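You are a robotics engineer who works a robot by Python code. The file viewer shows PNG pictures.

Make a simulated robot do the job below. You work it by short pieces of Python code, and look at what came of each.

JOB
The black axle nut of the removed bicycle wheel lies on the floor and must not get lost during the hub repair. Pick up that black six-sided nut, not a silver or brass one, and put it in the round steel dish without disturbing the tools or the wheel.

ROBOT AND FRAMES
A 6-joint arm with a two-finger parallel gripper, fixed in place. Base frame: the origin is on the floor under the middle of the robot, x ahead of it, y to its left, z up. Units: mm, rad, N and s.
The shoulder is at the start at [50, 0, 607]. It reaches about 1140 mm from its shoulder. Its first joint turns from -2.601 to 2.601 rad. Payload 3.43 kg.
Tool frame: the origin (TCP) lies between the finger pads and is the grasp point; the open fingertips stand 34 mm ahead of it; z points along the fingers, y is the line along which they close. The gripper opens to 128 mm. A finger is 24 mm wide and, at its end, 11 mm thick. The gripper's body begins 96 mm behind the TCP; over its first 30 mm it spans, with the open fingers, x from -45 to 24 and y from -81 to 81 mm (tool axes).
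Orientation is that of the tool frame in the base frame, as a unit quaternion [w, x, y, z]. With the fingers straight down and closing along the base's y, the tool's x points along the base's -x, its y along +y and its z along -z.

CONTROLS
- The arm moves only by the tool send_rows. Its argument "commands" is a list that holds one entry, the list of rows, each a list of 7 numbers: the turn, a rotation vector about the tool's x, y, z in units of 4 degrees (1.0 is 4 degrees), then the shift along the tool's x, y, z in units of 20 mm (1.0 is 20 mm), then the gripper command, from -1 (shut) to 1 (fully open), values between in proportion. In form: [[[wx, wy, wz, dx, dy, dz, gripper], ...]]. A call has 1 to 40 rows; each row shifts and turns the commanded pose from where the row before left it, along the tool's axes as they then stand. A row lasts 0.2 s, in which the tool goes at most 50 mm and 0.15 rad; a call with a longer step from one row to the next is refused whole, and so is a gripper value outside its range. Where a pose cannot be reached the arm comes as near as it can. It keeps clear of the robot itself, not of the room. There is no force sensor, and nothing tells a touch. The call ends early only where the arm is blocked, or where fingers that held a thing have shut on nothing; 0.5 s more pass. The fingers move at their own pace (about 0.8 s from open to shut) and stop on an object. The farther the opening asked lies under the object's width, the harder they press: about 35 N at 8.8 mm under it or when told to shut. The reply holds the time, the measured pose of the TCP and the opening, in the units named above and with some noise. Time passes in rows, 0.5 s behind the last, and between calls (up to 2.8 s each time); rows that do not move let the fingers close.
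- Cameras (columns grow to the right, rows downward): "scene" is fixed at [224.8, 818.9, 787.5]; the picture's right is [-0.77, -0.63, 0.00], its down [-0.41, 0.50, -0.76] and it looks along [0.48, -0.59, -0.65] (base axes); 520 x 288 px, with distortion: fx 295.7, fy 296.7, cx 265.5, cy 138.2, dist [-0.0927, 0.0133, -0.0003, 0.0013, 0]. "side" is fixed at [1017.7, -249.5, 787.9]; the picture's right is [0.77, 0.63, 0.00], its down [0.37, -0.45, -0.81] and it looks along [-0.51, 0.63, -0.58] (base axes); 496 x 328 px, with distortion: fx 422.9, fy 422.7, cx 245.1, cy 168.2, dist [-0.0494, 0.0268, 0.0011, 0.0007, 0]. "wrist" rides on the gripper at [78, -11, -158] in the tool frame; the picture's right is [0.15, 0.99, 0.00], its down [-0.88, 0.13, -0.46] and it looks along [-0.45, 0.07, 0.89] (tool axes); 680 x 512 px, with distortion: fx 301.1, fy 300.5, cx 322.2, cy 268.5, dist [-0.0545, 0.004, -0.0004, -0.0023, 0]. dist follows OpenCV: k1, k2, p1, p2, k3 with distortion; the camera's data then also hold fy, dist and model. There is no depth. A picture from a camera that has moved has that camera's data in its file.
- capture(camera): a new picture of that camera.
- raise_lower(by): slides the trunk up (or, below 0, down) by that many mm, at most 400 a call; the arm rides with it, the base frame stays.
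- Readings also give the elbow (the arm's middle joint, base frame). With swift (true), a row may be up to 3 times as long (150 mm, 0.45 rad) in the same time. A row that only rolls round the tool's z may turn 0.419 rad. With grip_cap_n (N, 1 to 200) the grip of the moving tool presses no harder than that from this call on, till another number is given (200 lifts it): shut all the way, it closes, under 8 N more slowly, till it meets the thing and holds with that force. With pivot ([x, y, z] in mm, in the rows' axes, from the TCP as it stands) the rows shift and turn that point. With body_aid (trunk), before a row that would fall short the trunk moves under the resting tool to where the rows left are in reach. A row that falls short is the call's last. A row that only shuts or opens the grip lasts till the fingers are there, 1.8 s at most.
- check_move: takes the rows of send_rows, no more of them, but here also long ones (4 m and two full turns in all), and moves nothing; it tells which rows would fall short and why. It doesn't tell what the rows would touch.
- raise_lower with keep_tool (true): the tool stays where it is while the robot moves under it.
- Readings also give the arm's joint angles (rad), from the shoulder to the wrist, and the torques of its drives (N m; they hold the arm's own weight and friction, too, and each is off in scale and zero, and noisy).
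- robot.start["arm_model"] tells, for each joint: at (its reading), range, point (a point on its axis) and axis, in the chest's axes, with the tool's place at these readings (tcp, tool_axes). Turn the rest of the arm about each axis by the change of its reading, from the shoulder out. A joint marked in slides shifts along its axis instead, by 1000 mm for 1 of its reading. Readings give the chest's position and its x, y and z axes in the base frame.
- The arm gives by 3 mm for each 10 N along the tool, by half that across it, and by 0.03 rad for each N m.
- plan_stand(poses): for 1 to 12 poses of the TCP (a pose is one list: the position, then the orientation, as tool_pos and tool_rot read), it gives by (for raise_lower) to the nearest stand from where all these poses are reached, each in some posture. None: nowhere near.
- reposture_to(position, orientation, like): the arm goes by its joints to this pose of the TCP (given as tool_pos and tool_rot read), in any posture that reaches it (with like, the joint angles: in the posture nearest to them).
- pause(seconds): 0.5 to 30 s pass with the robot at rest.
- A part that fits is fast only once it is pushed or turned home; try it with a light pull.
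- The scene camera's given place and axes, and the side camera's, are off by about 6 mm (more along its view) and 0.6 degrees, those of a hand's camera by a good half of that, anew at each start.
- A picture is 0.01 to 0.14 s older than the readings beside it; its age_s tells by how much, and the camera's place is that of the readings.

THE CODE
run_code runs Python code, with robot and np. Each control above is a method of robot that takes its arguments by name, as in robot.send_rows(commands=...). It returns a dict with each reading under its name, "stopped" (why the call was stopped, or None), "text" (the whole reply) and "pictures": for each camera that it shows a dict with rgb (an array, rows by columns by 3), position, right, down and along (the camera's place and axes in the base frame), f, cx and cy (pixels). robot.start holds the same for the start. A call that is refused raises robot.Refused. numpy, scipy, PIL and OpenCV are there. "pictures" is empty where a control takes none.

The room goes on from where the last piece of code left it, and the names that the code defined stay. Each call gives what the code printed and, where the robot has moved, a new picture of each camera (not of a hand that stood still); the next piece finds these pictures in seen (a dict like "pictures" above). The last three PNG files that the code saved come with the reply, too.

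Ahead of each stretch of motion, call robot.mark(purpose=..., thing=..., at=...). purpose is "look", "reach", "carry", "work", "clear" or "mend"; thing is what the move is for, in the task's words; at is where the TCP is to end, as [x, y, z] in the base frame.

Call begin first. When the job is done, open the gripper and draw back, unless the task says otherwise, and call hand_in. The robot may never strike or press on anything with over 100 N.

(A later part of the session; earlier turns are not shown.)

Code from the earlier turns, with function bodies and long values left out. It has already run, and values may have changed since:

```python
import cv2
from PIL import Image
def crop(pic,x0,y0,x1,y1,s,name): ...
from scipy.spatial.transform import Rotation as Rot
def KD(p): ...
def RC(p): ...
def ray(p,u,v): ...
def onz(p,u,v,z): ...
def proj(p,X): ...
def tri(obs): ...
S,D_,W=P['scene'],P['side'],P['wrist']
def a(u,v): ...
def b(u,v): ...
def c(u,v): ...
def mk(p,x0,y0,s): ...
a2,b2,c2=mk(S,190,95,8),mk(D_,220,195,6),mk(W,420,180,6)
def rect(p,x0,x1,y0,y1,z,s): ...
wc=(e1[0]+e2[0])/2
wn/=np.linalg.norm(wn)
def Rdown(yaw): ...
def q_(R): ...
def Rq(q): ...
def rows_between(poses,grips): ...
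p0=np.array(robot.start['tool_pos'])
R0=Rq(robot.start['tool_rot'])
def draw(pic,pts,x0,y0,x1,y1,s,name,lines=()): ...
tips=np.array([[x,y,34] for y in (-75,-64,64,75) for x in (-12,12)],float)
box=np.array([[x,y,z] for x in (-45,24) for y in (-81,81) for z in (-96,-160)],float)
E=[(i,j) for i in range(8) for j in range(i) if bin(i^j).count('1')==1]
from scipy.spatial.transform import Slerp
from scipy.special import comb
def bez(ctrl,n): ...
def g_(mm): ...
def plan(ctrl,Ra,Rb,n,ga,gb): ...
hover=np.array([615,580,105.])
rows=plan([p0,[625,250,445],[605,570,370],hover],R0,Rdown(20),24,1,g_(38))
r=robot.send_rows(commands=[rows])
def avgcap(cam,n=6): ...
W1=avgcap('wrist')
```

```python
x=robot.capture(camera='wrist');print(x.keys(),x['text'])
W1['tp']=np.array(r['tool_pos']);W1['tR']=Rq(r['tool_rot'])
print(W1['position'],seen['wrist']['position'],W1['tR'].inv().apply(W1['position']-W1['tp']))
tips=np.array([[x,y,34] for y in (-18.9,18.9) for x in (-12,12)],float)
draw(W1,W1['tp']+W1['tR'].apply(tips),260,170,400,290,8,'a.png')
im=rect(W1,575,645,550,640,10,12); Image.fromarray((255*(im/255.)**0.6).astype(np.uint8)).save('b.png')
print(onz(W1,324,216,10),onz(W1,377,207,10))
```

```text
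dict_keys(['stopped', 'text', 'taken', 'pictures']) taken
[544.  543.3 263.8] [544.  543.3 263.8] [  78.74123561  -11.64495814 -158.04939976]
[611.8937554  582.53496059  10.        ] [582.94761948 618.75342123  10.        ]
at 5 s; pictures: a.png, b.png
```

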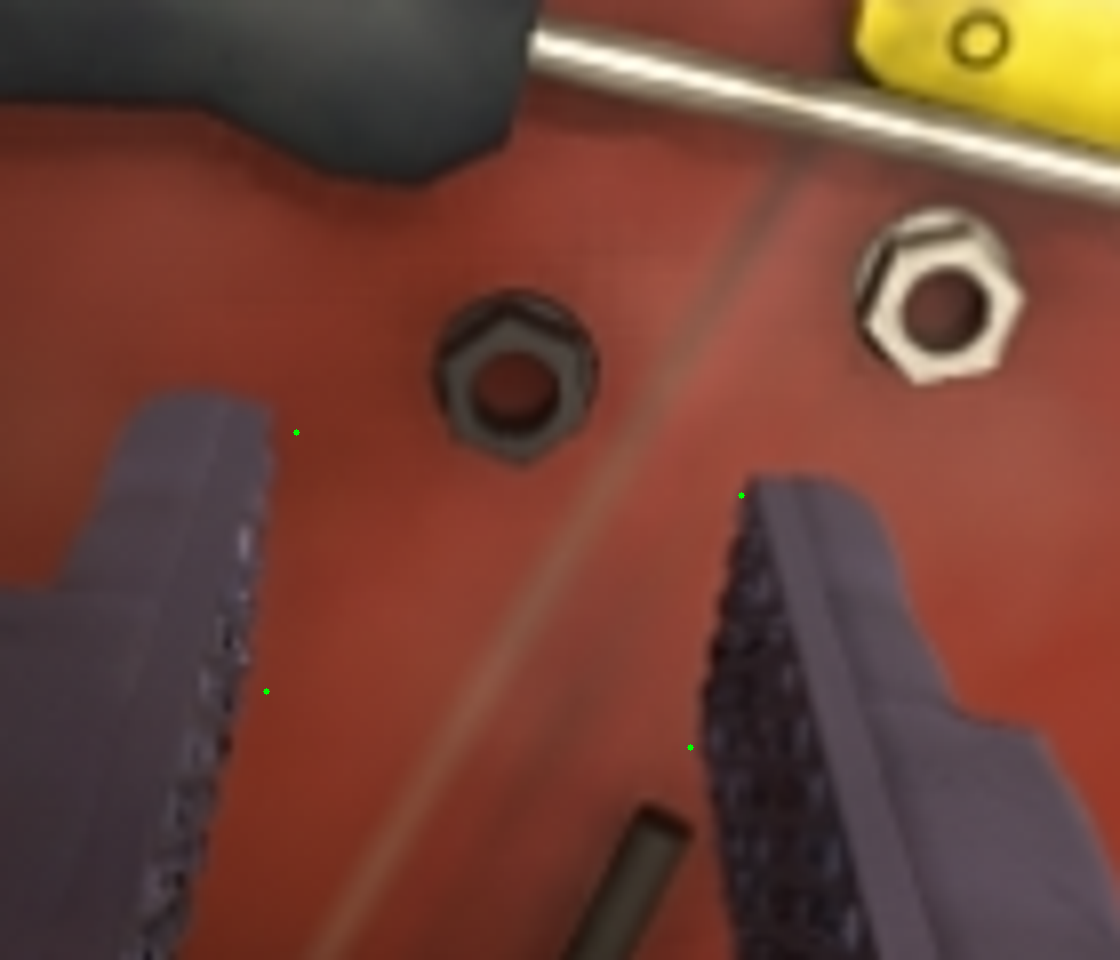

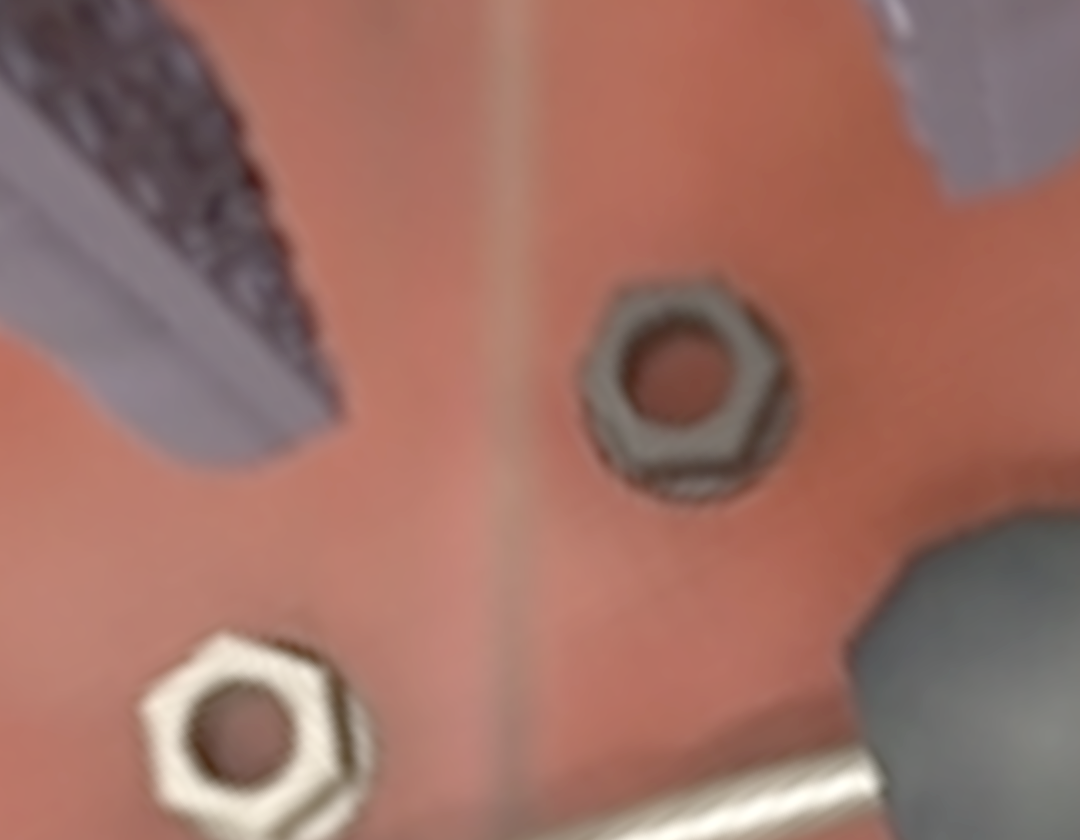

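```python
from scipy.optimize import least_squares
w1=mk(W1,260,170,8); w0=mk(W,140,180,4)
def fromrect(u,v): 
    uv=proj(W1,[645-v/12,640-u/12,10])[0]; return (W1,uv[0],uv[1])
feat=dict(black=[a(502,469),b(448,555),c(421,515),fromrect(682,372)],
 silver=[a(486,574),b(430,477),c(550,452),fromrect(240,735)],
 neck=[a(588,475),c(475,416),w1(532,42)],
 tend=[a(362,483),b(588,550),c(450,640),w1(668,815)],
 ring=[a(735,548),b(196,420),c(603,198),(W1,369.5,68.5)],
 dish=[a2(436,307),b2(574,376),c2(431,610)],
 slot=[a2(678,346),b2(268,370),c2(345,291)])
names=list(feat)
TW={id(W):(np.array([625.9,-27.9,449.0]),R0),id(W1):(np.array([613.5,581.0,105.7]),W1['tR'])}
def adj(p,x):
    q=dict(p);k={id(S):0,id(D_):1}.get(id(p),2);e=x[6*k:6*k+6];M=RC(p)
    q['position']=p['position']+M.T@e[:3]
    M2=Rot.from_rotvec(e[3:],degrees=True).as_matrix()@M
    q['right'],q['down'],q['along']=M2;return q
tipobs=[(w0(335,124),12,-1,127.9),(w0(1122,236),12,1,127.9),(w0(334,259),-12,-1,127.9),(w0(1084,362),-12,1,127.9),(w1(272,405),12,-1,37.7),(w1(750,478),12,1,37.7),(w1(700,735),-12,1,37.7)]
def res(x):
    o=[]
    for k,s in enumerate((1,1,.55)): o+=list(x[6*k:6*k+6]/(s*np.array([4,4,8,.4,.4,.4])))
    o.append(x[18]/1)
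    for i,n in enumerate(names):
        X=x[19+3*i:22+3*i]
        for p,u,v in feat[n]: o+=list((proj(adj(p,x),X)[0]-[u,v])/0.5)
        if n=='tend': o.append((X[2]-5)/2)
    for (p,u,v),xx,sg,op in tipobs:
        t,R=TW[id(p)];o+=list((proj(adj(p,x),t+R.apply([xx,sg*(op/2+x[18]),34]))[0]-[u,v])/0.8)
    return np.array(o)
x0=np.r_[np.zeros(19),np.concatenate([tri(feat[n])[0] for n in names])]
sol=least_squares(res,x0);X_=sol.x
print(X_[:18].reshape(3,6).round(2),X_[18],sol.cost,len(sol.fun))
sd=np.sqrt(np.diag(np.linalg.inv(sol.jac.T@sol.jac)))
for i,n in enumerate(names): print(n,X_[19+3*i:22+3*i].round(1),sd[19+3*i:22+3*i].round(1))
W1a=adj(W1,X_)
for z in (7,9,11): print(onz(W1a,*fromrect(682,372)[1:],z))
im=rect(W1a,597,629,567,599,9,28); Image.fromarray((255*np.clip(im/140.,0,1)**0.8).astype(np.uint8)).save('b.png')
```

```text
[[ 0.51  1.3   2.1   0.26  0.06  0.31]
 [-2.03 -1.32  1.7  -0.09  0.1   0.04]
 [ 0.95  0.34  6.95  0.16  0.18 -0.14]] 0.9220043176844048 10.631836800851437 84
black [616.2 584.7   8.3] [0.7 0.6 1.9]
silver [586.5 620.6   9.4] [0.6 0.7 2. ]
neck [580.5 567.8  24.8] [0.6 0.5 2. ]
tend [655.5 626.7   4.2] [0.8 0.7 1.6]
ring [508.5 559.   38.3] [0.6 0.4 1.8]
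dish [756.5 284.1 161.7] [1.1 1.4 2.1]
slot [671.7 229.4 151.5] [1.  1.3 2.2]
[616.73516392 584.94572596   7.        ]
[616.17572751 584.63352442   9.        ]
[615.6162911  584.32132287  11.        ]
at 5 s; pictures: b.png
```

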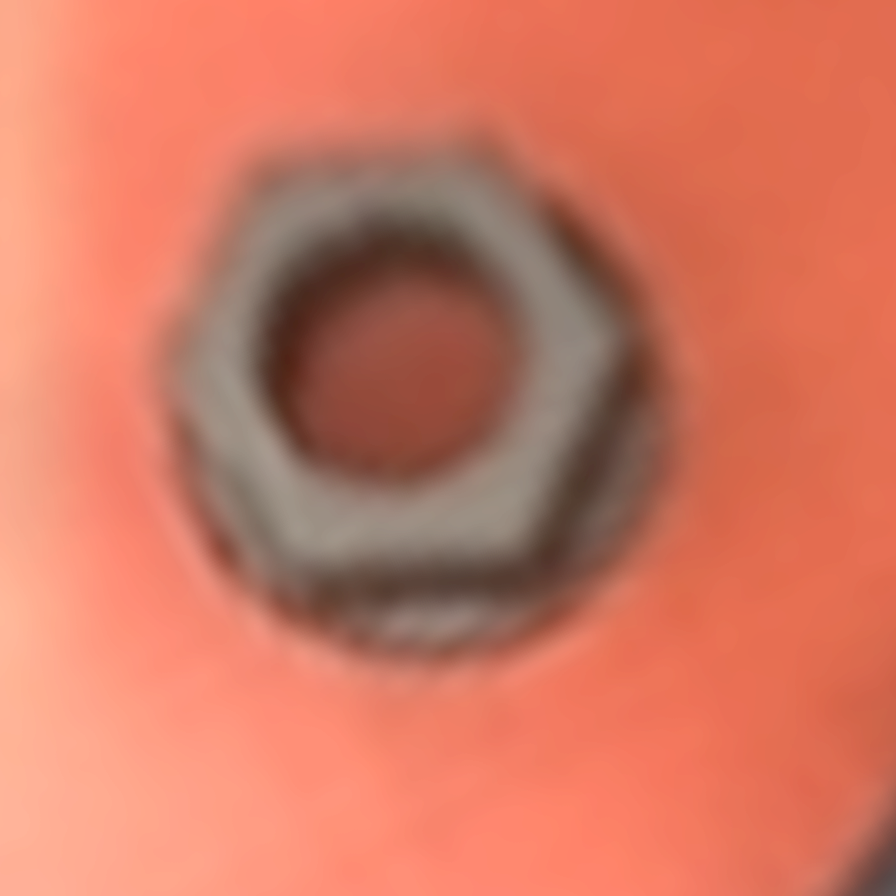

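```python
cur=np.array([614.0,580.8,105.5]); grasp=np.array([616.2,584.6,37.0])
rows=plan([cur,[616.2,584.6,85],[616.2,584.6,60],grasp],Rdown(20),Rdown(33),7,g_(32),g_(32))
print(robot.check_move(commands=[rows])['text'])
robot.mark(purpose='reach',thing='black axle nut',at=list(grasp))
r=robot.send_rows(commands=[rows]);print(r['text'])
W2=avgcap('wrist');print(W2['position'])
W2a=adj(W2,X_)
draw(W2a,[[616.2,584.6,9]],260,180,400,300,8,'a.png')
crop(avgcap('side'),290,170,360,230,12,'b.png')
crop(avgcap('scene'),180,210,250,275,12,'c.png')
```

```text
max step 12.4
every row is in reach
t: 7.0
tool_pos: [616.5, 586.0, 36.3]
tool_rot: [-0.002, -0.283, 0.959, 0.0]
opening: 31.4
joint angles: [-0.801, 1.192, 0.0, 0.358, 0.002, -1.196, 0.225]
joint torques: [-1.75, 16.78, -1.16, -11.85, -0.21, 0.02, -0.03]
elbow: [555.5, 519.8, 319.1]
joints allow a turn about the tool's z of: [2.793, -3.142]
trunk travel left (down, up): [-82.0, 628.0]
chest position: [0.7, -0.4, 606.2]
chest axes: [[1.0, 0.0, 0.0001], [0.0, 1.0, -0.0001], [-0.0001, 0.0001, 1.0]]
[558.1 535.  196.6]
at 7 s; pictures: scene, wrist, side, a.png, b.png, c.png
```

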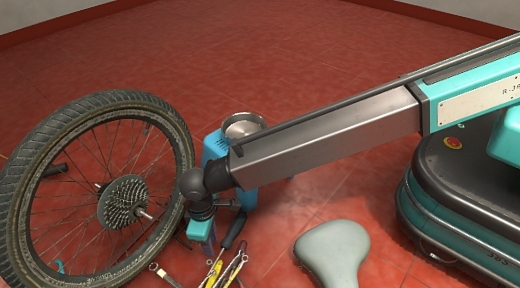

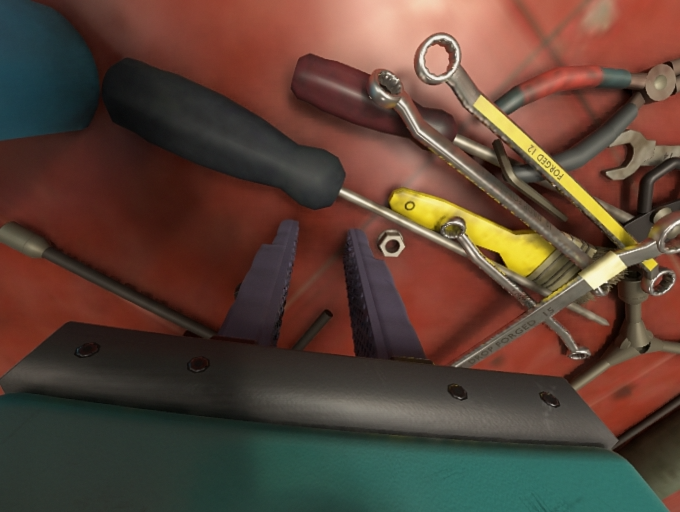

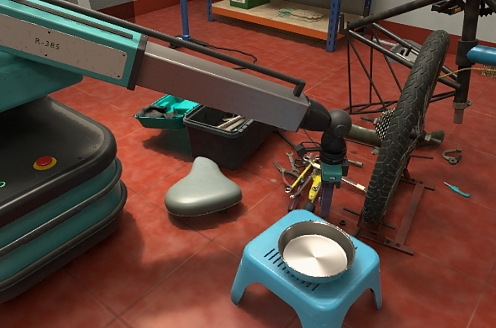

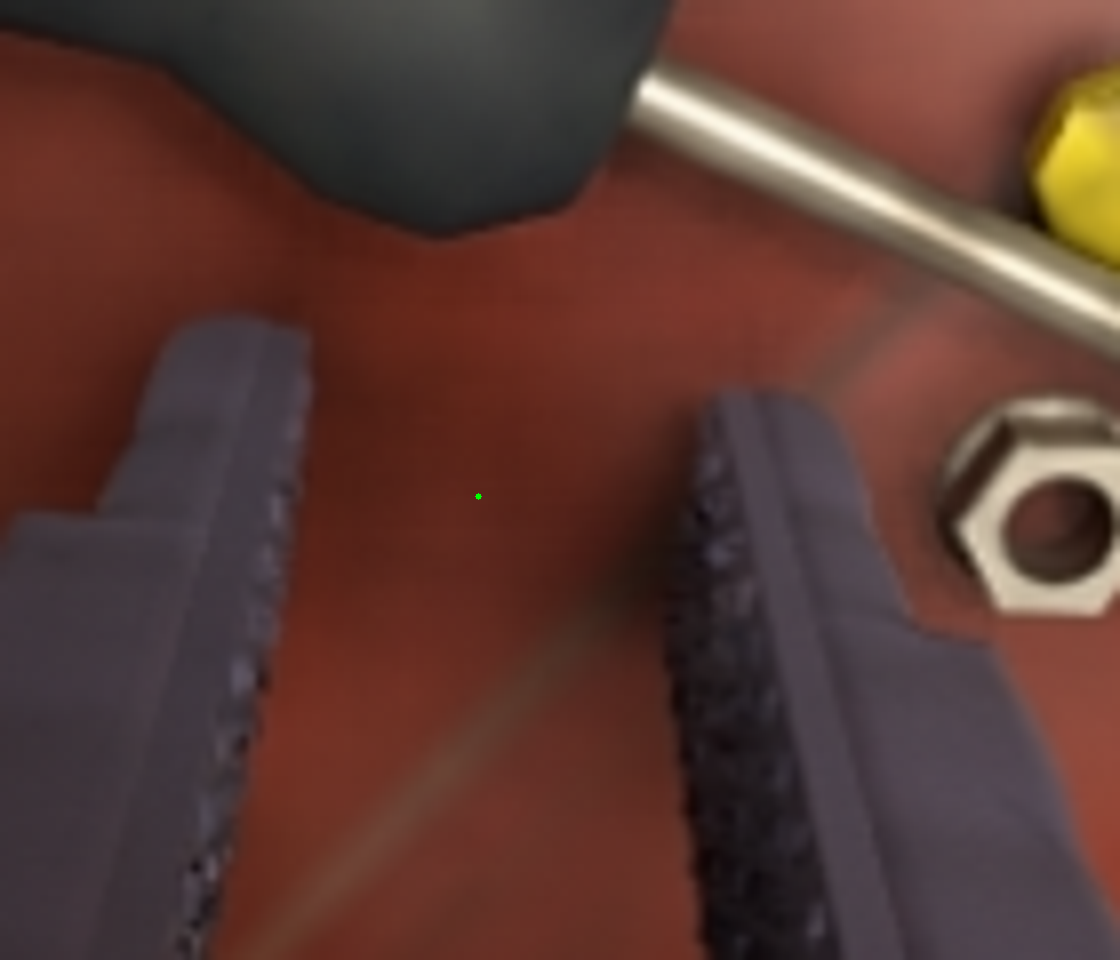

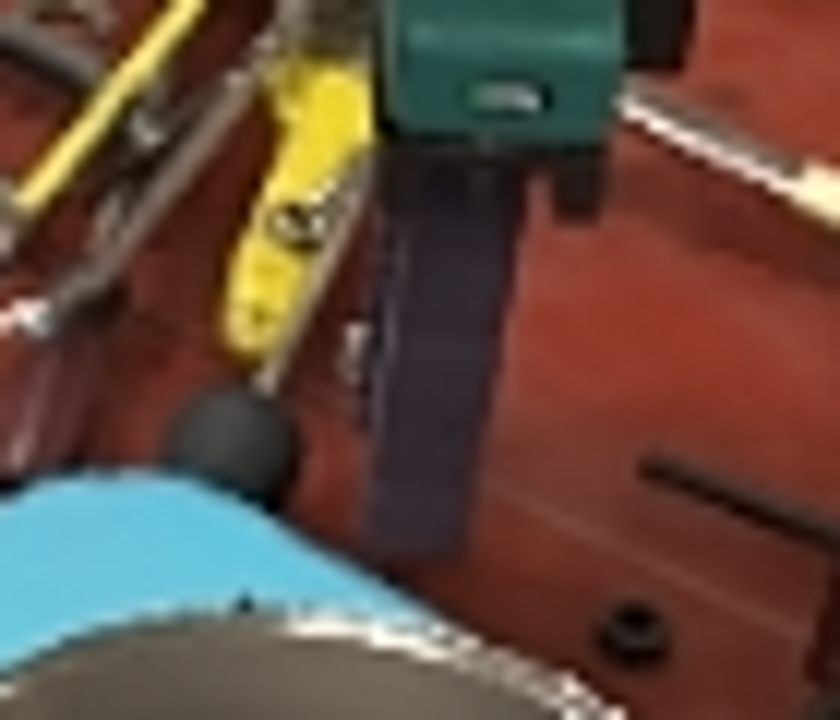

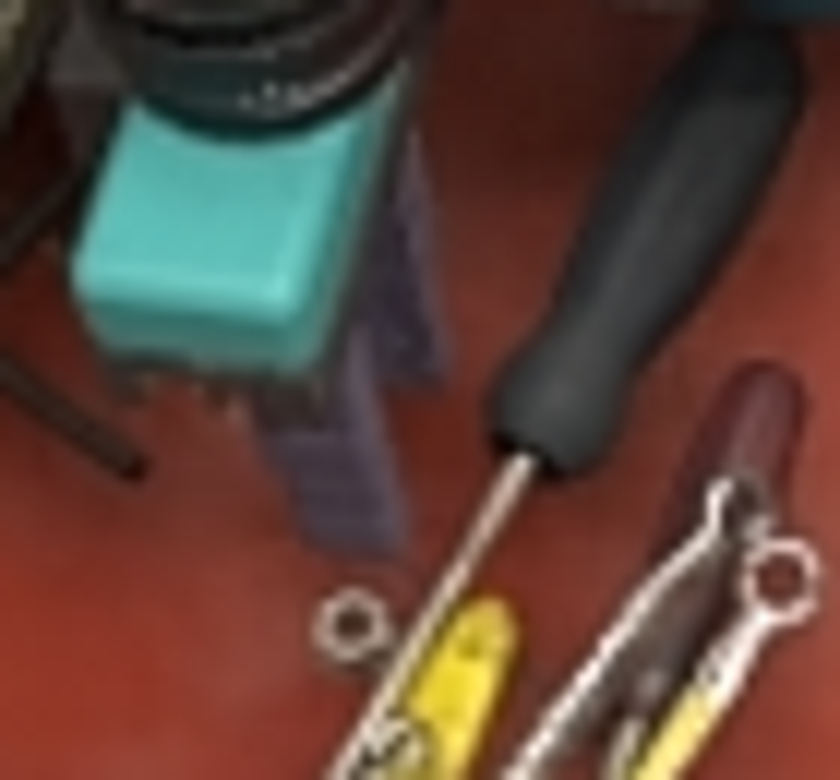

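```python
D2=adj(avgcap('side'),np.r_[np.zeros(12),X_[6:12]]);S2=adj(avgcap('scene'),np.r_[np.zeros(12),X_[0:6]])
Da=adj(D_,X_);Sa=adj(S,X_)
print('old',onz(Da,*b(448,560)[1:],5))
n2=onz(*mk(D2,290,170,12)(634,635),5);print('new',n2,'to wheel plane',(n2-wc)@wn)
print('silver',onz(*mk(W2a,260,180,8)(1057,528),9),'neck',onz(*mk(W2a,260,180,8)(638,88),24.8),'tend',onz(W2a,328,313,4.2))
Wb=dict(W2a);Wb['rgb']=(255*(W2a['rgb']/255.)**.6).astype(np.uint8)
draw(Wb,[n2],170,230,350,370,6,'a.png')
Image.fromarray(np.hstack([cv2.resize(p['rgb'][170:260,290:400],None,fx=7,fy=7,interpolation=cv2.INTER_CUBIC) for p in (D_,D2)])).save('b.png')
Image.fromarray(np.hstack([rect(p,560,800,440,680,5,2.2) for p in (Sa,D2,adj(W,X_))])).save('c.png')
```

```text
old [615.90986956 585.00048172   5.        ]
new [682.88066646 571.28239559   5.        ] to wheel plane 64.61762888520622
silver [587.09590798 622.05966636   9.        ] neck [581.3659521  569.10089385  24.8       ] tend [657.05760227 628.66307008   4.2       ]
at 7 s; pictures: a.png, b.png, c.png
```

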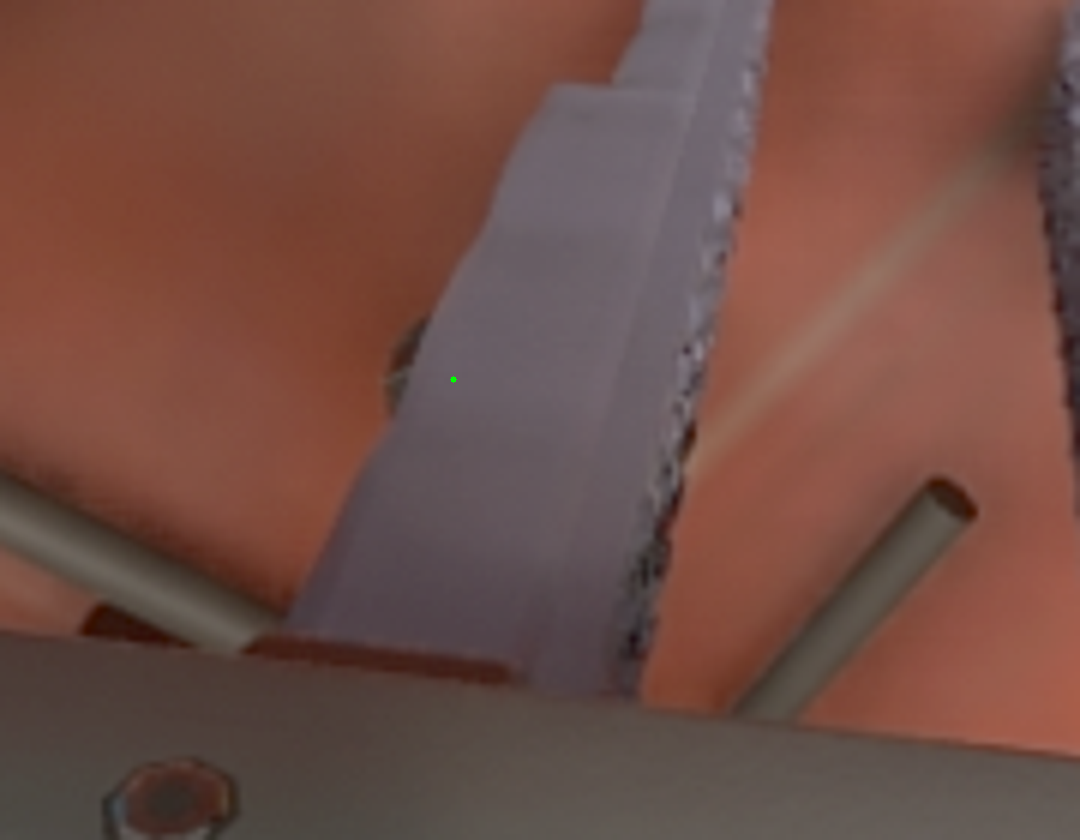

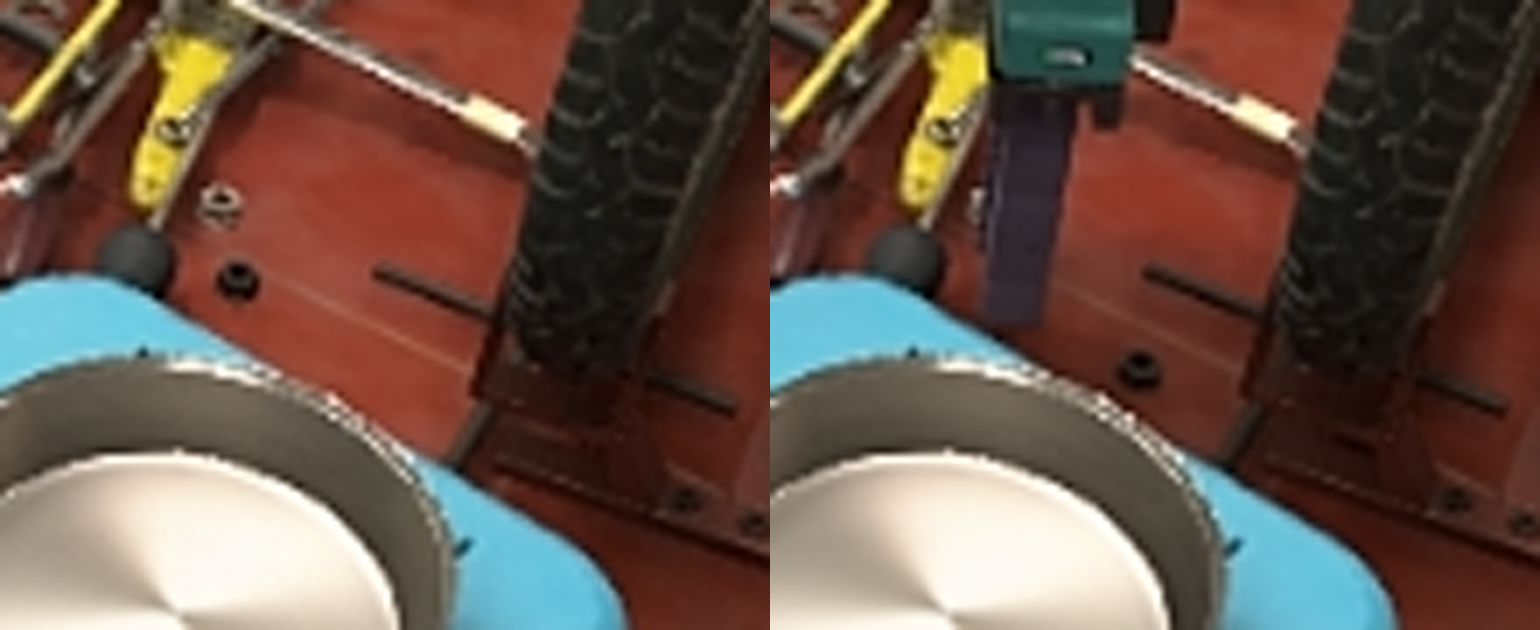

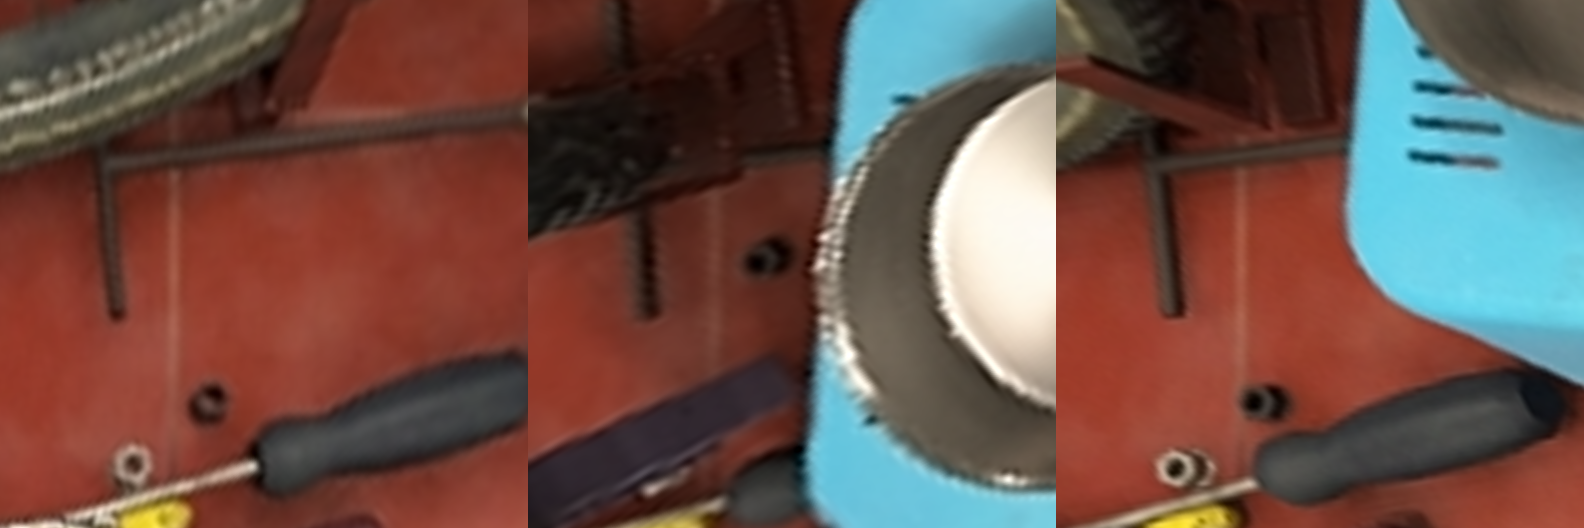

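```python
Wa=adj(W,X_)
A3,B3=mk(Sa,0,80,5),mk(Da,320,0,4)
sil=[A3(*t) for t in [(600,48),(972,400),(850,130),(300,145),(50,410),(880,770),(940,260),(450,75),(160,265),(750,68),(760,915),(650,1005),(958,540)]]
sil+=[B3(*t) for t in [(172,850),(190,750),(215,660),(245,570),(300,440),(335,350),(375,260),(415,180),(440,140),(485,120),(518,160),(495,250),(465,340),(290,780),(262,840)]]
sil+=[(Wa,*t) for t in [(578,292),(590,270),(620,257),(660,257),(590,322),(620,360),(660,388)]]
rays=[ray(*s) for s in sil]
e1=tri([A3(762,693),B3(165,472)])[0];e2=tri([A3(478,522),B3(487,572)])[0]
def circ(c,n,R,N=1440):
    u=np.cross(n,[0,0,1]);u/=np.linalg.norm(u);v=np.cross(n,u);t=np.linspace(0,2*np.pi,N)[:,None]
    return c+R*(np.cos(t)*u+np.sin(t)*v)
def nn(x): n=np.array([-1,x[3],x[4]]);return n/np.linalg.norm(n)
def rs(x):
    C=circ(x[:3],nn(x),x[5]);return [np.linalg.norm(np.cross(C-o,d),axis=1).min()-x[6] for o,d in rays]
f=least_squares(rs,[*wc,-.165,.059,230,26],x_scale=[1,1,1,.01,.01,1,1]);T=f.x
print(T.round(3),np.round(f.fun,1),e1,e2)
tc,tn=T[:3],nn(T)
def boxpts(x,y,z,s=6):
    return np.array(np.meshgrid(*[np.linspace(a,b,int((b-a)/s)+2) for a,b in (x,y,z)])).reshape(3,-1).T
cyl=boxpts((-45,45),(-45,45),(-290,-150));cyl=cyl[np.hypot(cyl[:,0],cyl[:,1])<=45]
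parts=dict(fing=boxpts((-13,13),(-36,36),(-96,34)),body=boxpts((-26,26),(-78,78),(-155,-96)),back=boxpts((-47,-24),(-25,25),(-155,-96)),wrist=cyl)
def wheeld(X):
    h=(X-tc)@tn;rr=np.linalg.norm(X-tc-np.outer(h,tn),axis=1)
    tyre=np.hypot(rr-T[5],h)-T[6]
    spk=np.where(rr<T[5],h-35*(1-rr/T[5]),999)
    cas=np.hypot(np.maximum(rr-72,0),np.maximum(h-65,0))
    ax=np.hypot(np.maximum(rr-12,0),np.maximum(h-(e1-tc)@tn,0))
    return [round(float(v.min())) for v in (tyre,spk,cas,ax)]
def Rt(yaw,tilt): return Rot.from_euler('z',yaw,degrees=True)*Rot.from_euler('y',-tilt,degrees=True)*Rdown(0)
print(Rt(0,10).apply([0,0,1]))
for tilt in (0,6,10):
  for yaw in (-20,-5,5,20,33):
    R=Rt(yaw,tilt);p=np.array([683,571.3,3])-R.apply([0,0,34])
    print(tilt,yaw,{k:wheeld(p+R.apply(v)) for k,v in parts.items()},np.linalg.norm(p+R.apply([0,0,-246])-[50.7,-.4,606.3]).round())
draw(Da,circ(tc,tn,T[5],60),320,0,496,270,4,'b.png')
```

```text
[ 7.45974e+02  7.13598e+02  2.52679e+02 -1.88000e-01  8.90000e-02
  2.19973e+02  2.61440e+01] [-0.7 -1.  -1.3  0.3  0.3  6.9 -2.7 -0.5 -0.4  0.5  3.   1.1 -1.4 -1.
  0.5  2.5  3.2  0.2  0.4 -0.6 -1.7 -0.4  2.3 -2.2 -0.8  1.3 -0.8 -2.6
  2.7 -2.3 -3.4 -6.5  0.5  4.5 -0.2] [632.8 696.8 257. ] [834.2 731.  243.7]
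[ 0.17364818  0.         -0.98480775]
0 -20 {'fing': [16, 39, 84, 143], 'body': [37, 1, 10, 70], 'back': [18, 18, 64, 124], 'wrist': [43, 26, 17, 73]} 912.0
0 -5 {'fing': [23, 46, 85, 144], 'body': [36, 16, 13, 71], 'back': [15, 17, 57, 117], 'wrist': [44, 27, 17, 73]} 912.0
0 5 {'fing': [28, 51, 85, 145], 'body': [30, 28, 12, 72], 'back': [13, 19, 52, 112], 'wrist': [43, 26, 19, 71]} 912.0
0 20 {'fing': [30, 56, 84, 143], 'body': [15, 42, 11, 70], 'back': [14, 22, 44, 104], 'wrist': [43, 25, 18, 72]} 912.0
0 33 {'fing': [23, 49, 85, 144], 'body': [-1, 25, 25, 71], 'back': [20, 18, 37, 97], 'wrist': [44, 27, 18, 73]} 912.0
6 -20 {'fing': [20, 47, 84, 142], 'body': [50, 14, 11, 69], 'back': [32, 29, 55, 115], 'wrist': [62, 42, 21, 59]} 900.0
6 -5 {'fing': [27, 55, 84, 144], 'body': [49, 31, 12, 72], 'back': [30, 30, 53, 112], 'wrist': [61, 45, 26, 66]} 894.0
6 5 {'fing': [33, 61, 85, 144], 'body': [44, 44, 12, 71], 'back': [27, 33, 51, 111], 'wrist': [59, 46, 29, 69]} 891.0
6 20 {'fing': [40, 68, 87, 145], 'body': [29, 56, 27, 72], 'back': [25, 36, 45, 105], 'wrist': [56, 45, 34, 77]} 887.0
6 33 {'fing': [32, 60, 91, 147], 'body': [12, 41, 43, 75], 'back': [27, 32, 42, 102], 'wrist': [53, 46, 38, 84]} 885.0
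10 -20 {'fing': [23, 51, 84, 142], 'body': [58, 22, 12, 70], 'back': [42, 37, 51, 110], 'wrist': [74, 52, 26, 51]} 893.0
10 -5 {'fing': [30, 59, 85, 144], 'body': [58, 40, 12, 71], 'back': [39, 39, 51, 110], 'wrist': [73, 58, 34, 61]} 883.0
10 5 {'fing': [36, 65, 87, 145], 'body': [53, 53, 20, 71], 'back': [36, 42, 49, 109], 'wrist': [71, 59, 39, 69]} 878.0
10 20 {'fing': [44, 73, 91, 147], 'body': [38, 66, 40, 74], 'back': [33, 46, 48, 107], 'wrist': [65, 58, 46, 82]} 871.0
10 33 {'fing': [37, 68, 97, 150], 'body': [21, 53, 56, 79], 'back': [32, 41, 48, 106], 'wrist': [60, 59, 52, 91]} 869.0
at 7 s; pictures: b.png
```

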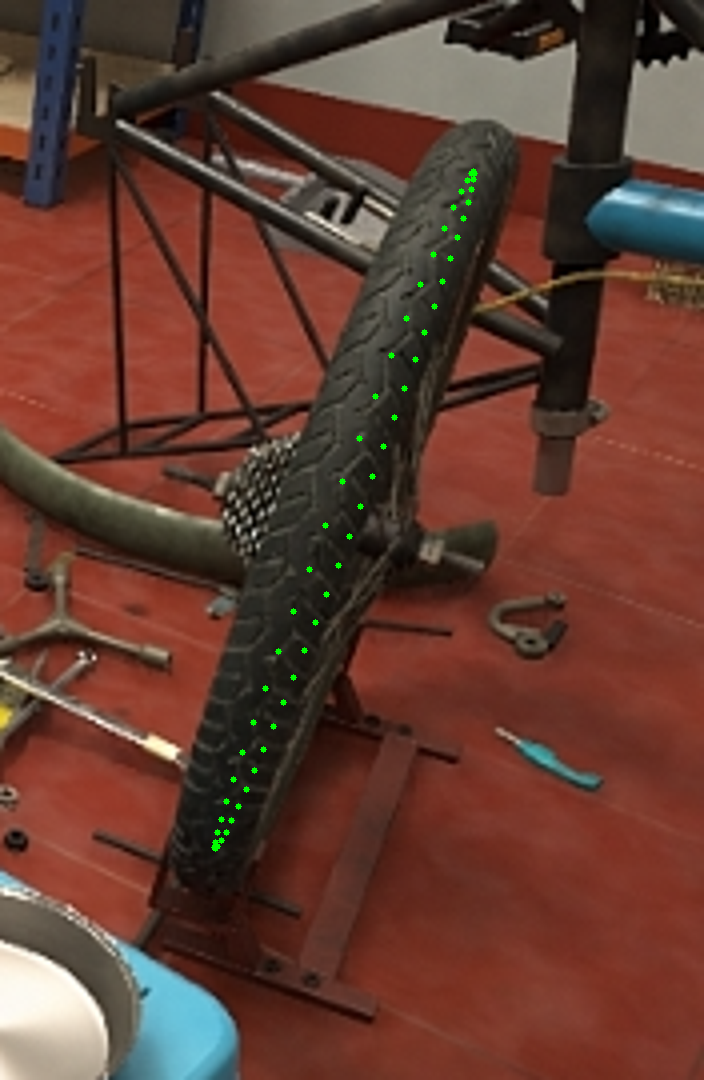

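```python
def wheeld(X):
    h=(X-tc)@tn;rr=np.linalg.norm(X-tc-np.outer(h,tn),axis=1)
    tyre=np.hypot(rr-T[5],h)-T[6]
    spk=np.where(rr<T[5],h-40*(1-rr/T[5]),999)
    cas=np.min([np.hypot(np.maximum(rr-a,0),np.maximum(h-b,0)) for a,b in ((74,45),(58,58),(45,72),(30,88))],axis=0)
    ax=np.hypot(np.maximum(rr-12,0),np.maximum(h-(e1-tc)@tn,0))
    return [round(float(v.min())) for v in (tyre,spk,cas,ax)]
allp=np.vstack(list(parts.values()))
def pathclear(ctrl,Ra,Rb,n):
    pts,f=bez(ctrl,n); sl=Slerp([0,1],Rot.concatenate([Ra,Rb]))
    return np.array([wheeld(p+sl(min(1,x)).apply(allp)) for p,x in zip(pts,f)])
cur=np.array([616.2,584.8,36.7]);Rh=Rt(10,10)
hov=np.array([683,571.3,3.3])-Rh.apply([0,0,34+20])
ctrl=[cur,cur+[10,-2,32],hov+[-25,3,12],hov]
cl=pathclear(ctrl,Rdown(33),Rh,9);print(hov,cl.min(0))
rows=plan(ctrl,Rdown(33),Rh,9,g_(32),g_(32))
t=robot.check_move(commands=[rows])['text'];print(t)
if cl.min()>=20 and t.startswith('every row'):
    robot.mark(purpose='mend',thing='black axle nut',at=[float(v) for v in hov])
    r=robot.send_rows(commands=[rows]);print(r['text'])
    W3=adj(avgcap('wrist'),X_)
    draw(W3,[[683,571.3,9]],260,180,400,300,8,'a.png')
    im=rect(W3,667,699,555,587,9,28); Image.fromarray((255*np.clip(im/140.,0,1)**0.8).astype(np.uint8)).save('b.png')
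```

```text
[673.76545613 569.67170076  56.47961866] [39 45 33 46]
max step 10.4
every row is in reach
t: 9.2
tool_pos: [673.5, 569.4, 56.6]
tool_rot: [0.089, -0.088, 0.992, 0.008]
opening: 31.4
joint angles: [-0.768, 1.208, 0.0, 0.346, -0.113, -1.063, 0.639]
joint torques: [-1.88, 17.3, -1.15, -11.56, -0.21, 0.09, -0.1]
elbow: [563.3, 497.0, 337.7]
joints allow a turn about the tool's z of: [2.269, -3.491]
trunk travel left (down, up): [-82.0, 628.0]
chest position: [0.8, -0.4, 606.2]
chest axes: [[1.0, 0.0, 0.0001], [0.0, 1.0, -0.0001], [-0.0001, 0.0001, 1.0]]
at 9 s; pictures: scene, wrist, side, a.png, b.png
```

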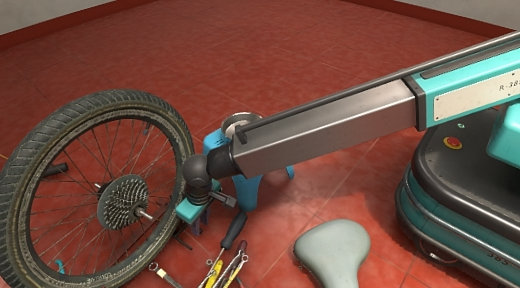

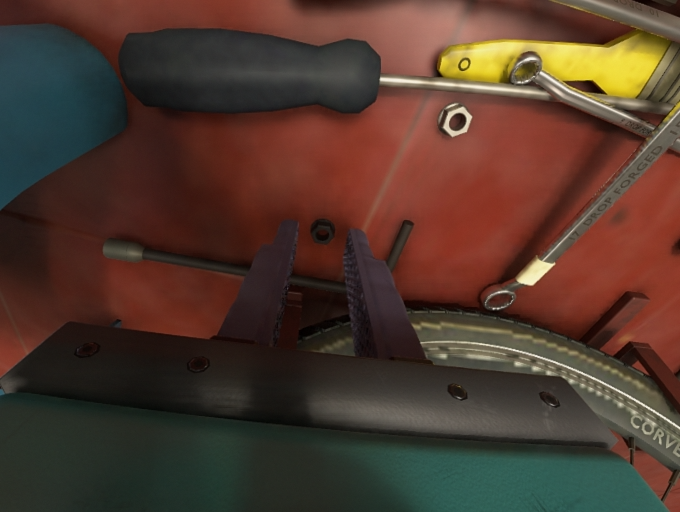

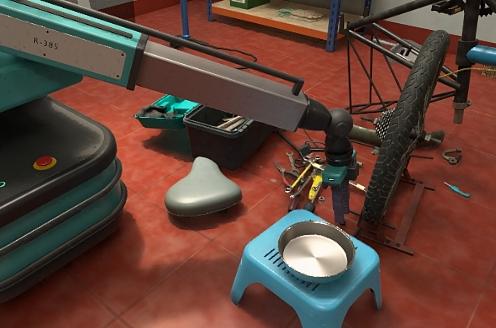

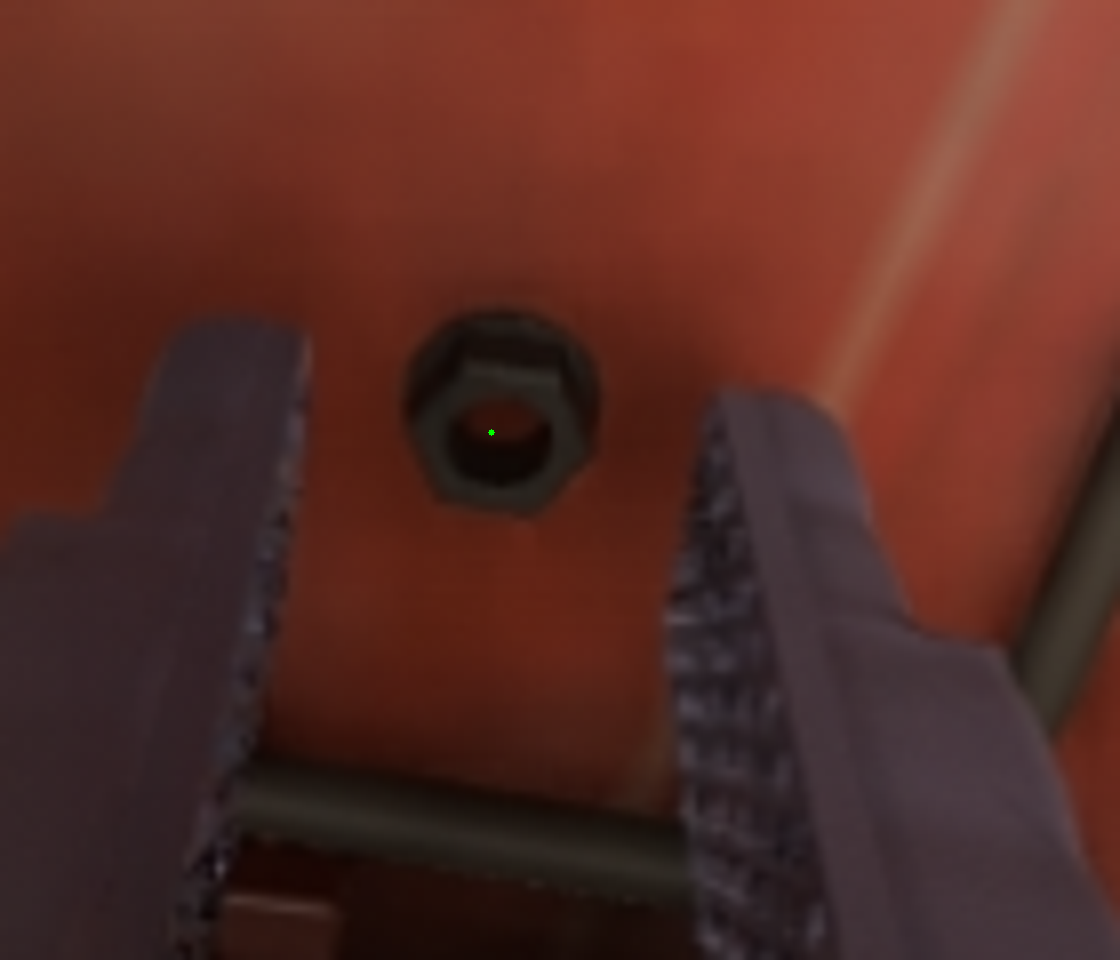

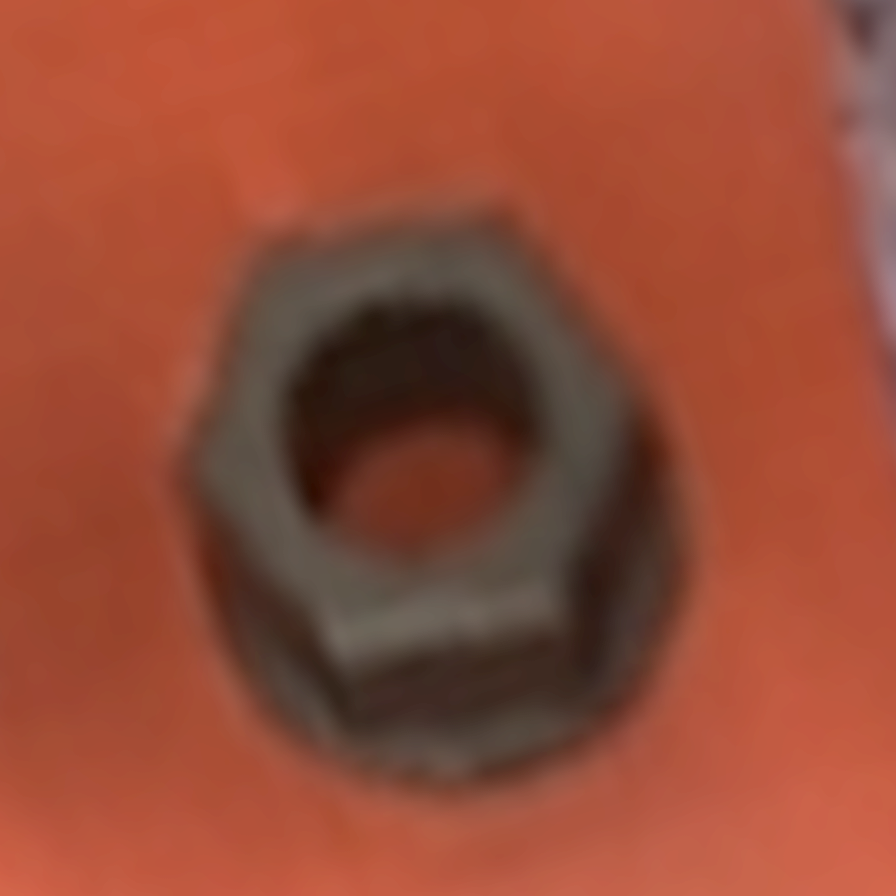

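```python
nut=onz(*mk(W3,260,180,8)(499,438),8.3);print(nut)
cur=np.array([673.7,569.6,56.55]);Rg=Rt(37,12)
fw=np.array([np.cos(np.radians(37)),np.sin(np.radians(37)),0])
grasp=np.array([nut[0],nut[1],3.5])+2.5*fw-Rg.apply([0,0,34])
ctrl=[cur,(cur+grasp)/2+[1,0,4],grasp]
cl=pathclear(ctrl,Rh,Rg,6);print(grasp,cl.min(0))
rows=plan(ctrl,Rh,Rg,6,g_(32),g_(32))
t=robot.check_move(commands=[rows])['text'];print(t)
if cl.min()>=17 and t.startswith('every row'):
    robot.mark(purpose='reach',thing='black axle nut',at=[float(v) for v in grasp])
    r=robot.send_rows(commands=[rows]);print(r['text'])
    W4=adj(avgcap('wrist'),X_)
    W4['rgb']=(255*(W4['rgb']/255.)**.7).astype(np.uint8)
    draw(W4,[nut],260,180,400,300,8,'a.png')
    crop(avgcap('side'),290,100,420,240,7,'b.png')
```

```text
[683.77798676 572.30246116   8.3       ]
[680.12902312 569.55276983  36.75701842] [17 40 33 57]
max step 4.4
every row is in reach
t: 10.7
tool_pos: [680.2, 570.4, 36.8]
tool_rot: [0.1, -0.315, 0.943, 0.033]
opening: 31.4
joint angles: [-0.742, 1.178, 0.0, 0.344, -0.024, -0.97, 0.108]
joint torques: [-1.44, 16.71, -1.15, -12.25, -0.14, 0.47, -0.07]
elbow: [571.3, 475.7, 317.8]
joints allow a turn about the tool's z of: [2.793, -2.967]
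trunk travel left (down, up): [-82.0, 628.0]
chest position: [0.7, -0.4, 606.2]
chest axes: [[1.0, 0.0, 0.0001], [0.0, 1.0, -0.0001], [-0.0001, 0.0001, 1.0]]
at 11 s; pictures: scene, wrist, side, a.png, b.png
```

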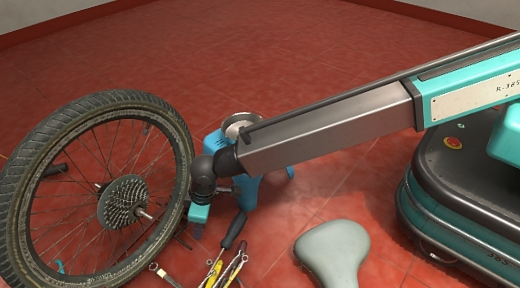

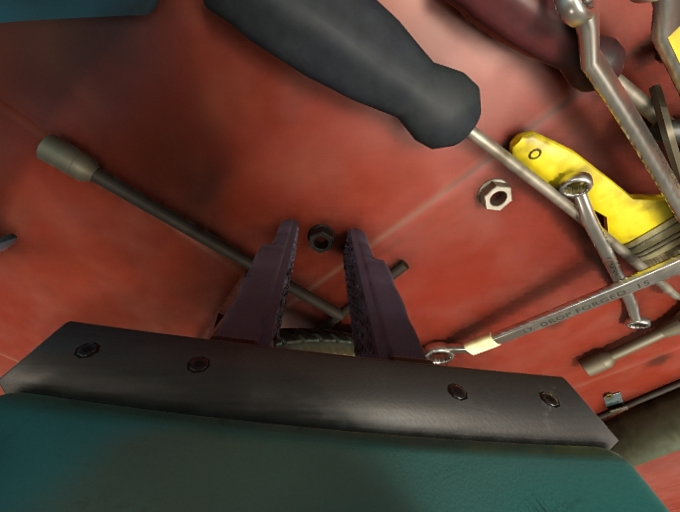

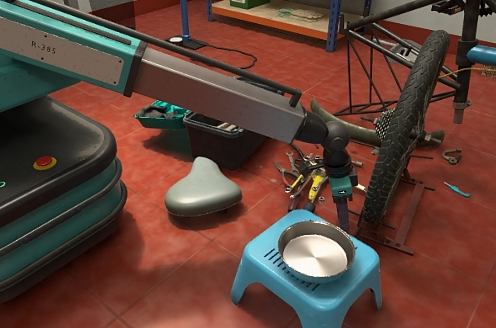

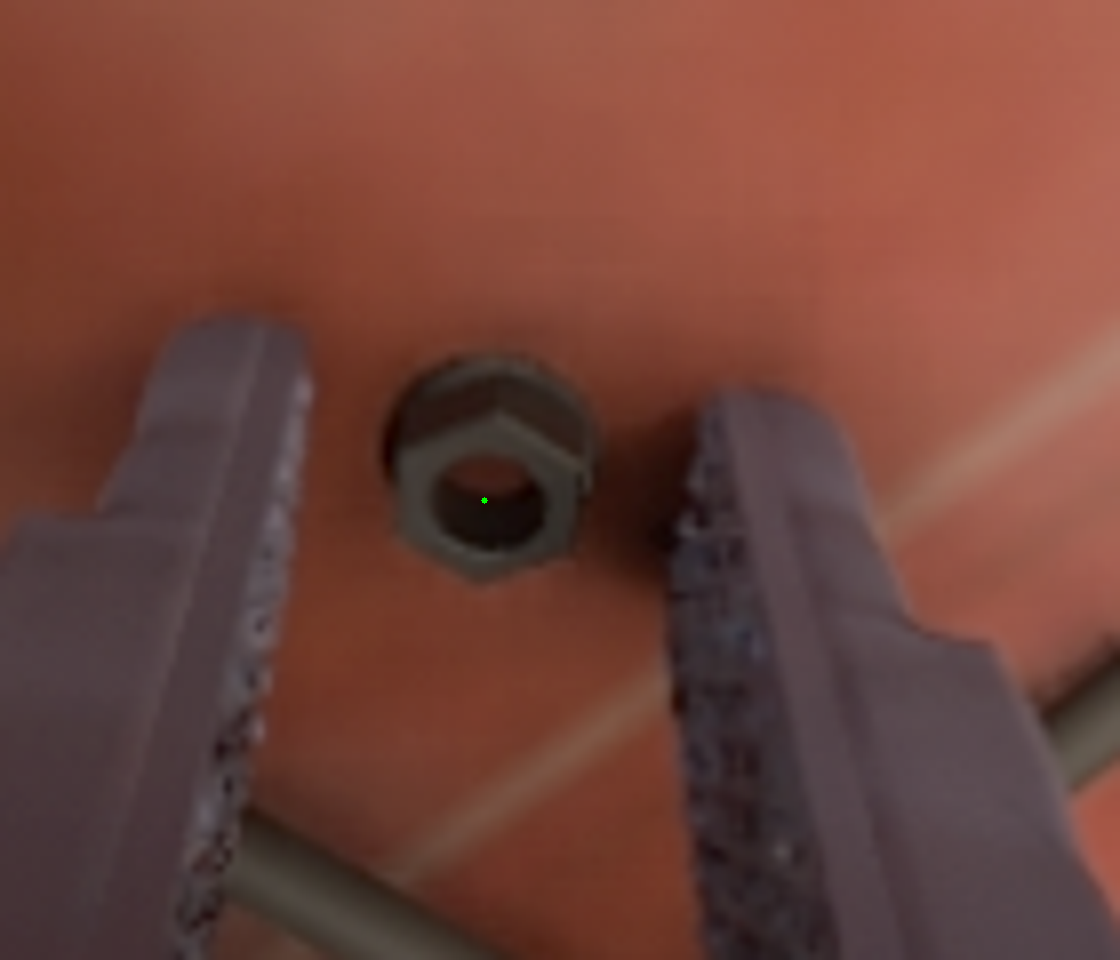

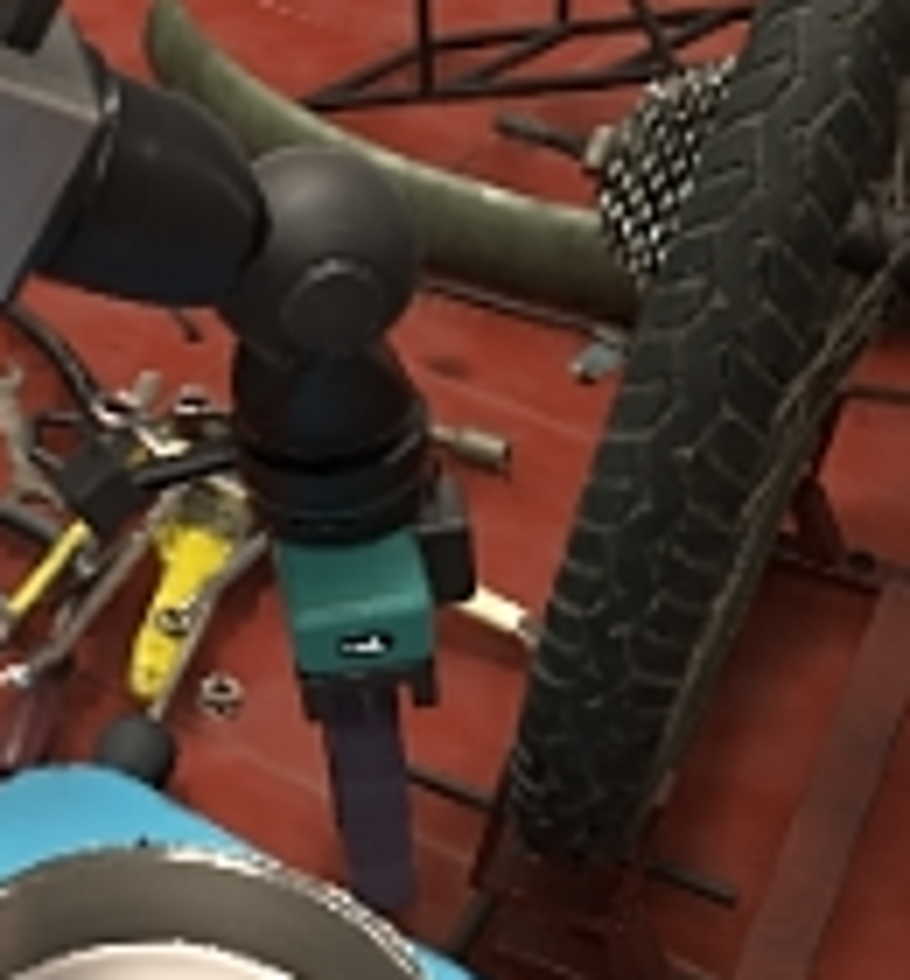

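```python
r=robot.send_rows(commands=[[[0,0,0,0,0,0,-1]]],grip_cap_n=22);print(r['text'])
W5=adj(avgcap('wrist'),X_)
W5['rgb']=(255*(W5['rgb']/255.)**.7).astype(np.uint8)
draw(W5,[nut],260,180,400,300,8,'a.png')
```

```text
t: 12.1
tool_pos: [679.7, 569.7, 36.7]
tool_rot: [0.1, -0.315, 0.943, 0.033]
opening: 14.4
joint angles: [-0.742, 1.18, 0.0, 0.344, -0.026, -0.969, 0.108]
joint torques: [-1.81, 16.48, -1.21, -12.09, -0.26, 0.43, -0.08]
elbow: [569.1, 478.1, 318.0]
joints allow a turn about the tool's z of: [2.793, -2.967]
trunk travel left (down, up): [-82.0, 628.0]
chest position: [0.7, -0.4, 606.2]
chest axes: [[1.0, 0.0, 0.0001], [0.0, 1.0, 0.0], [-0.0001, 0.0, 1.0]]
at 12 s; pictures: scene, wrist, side, a.png
```

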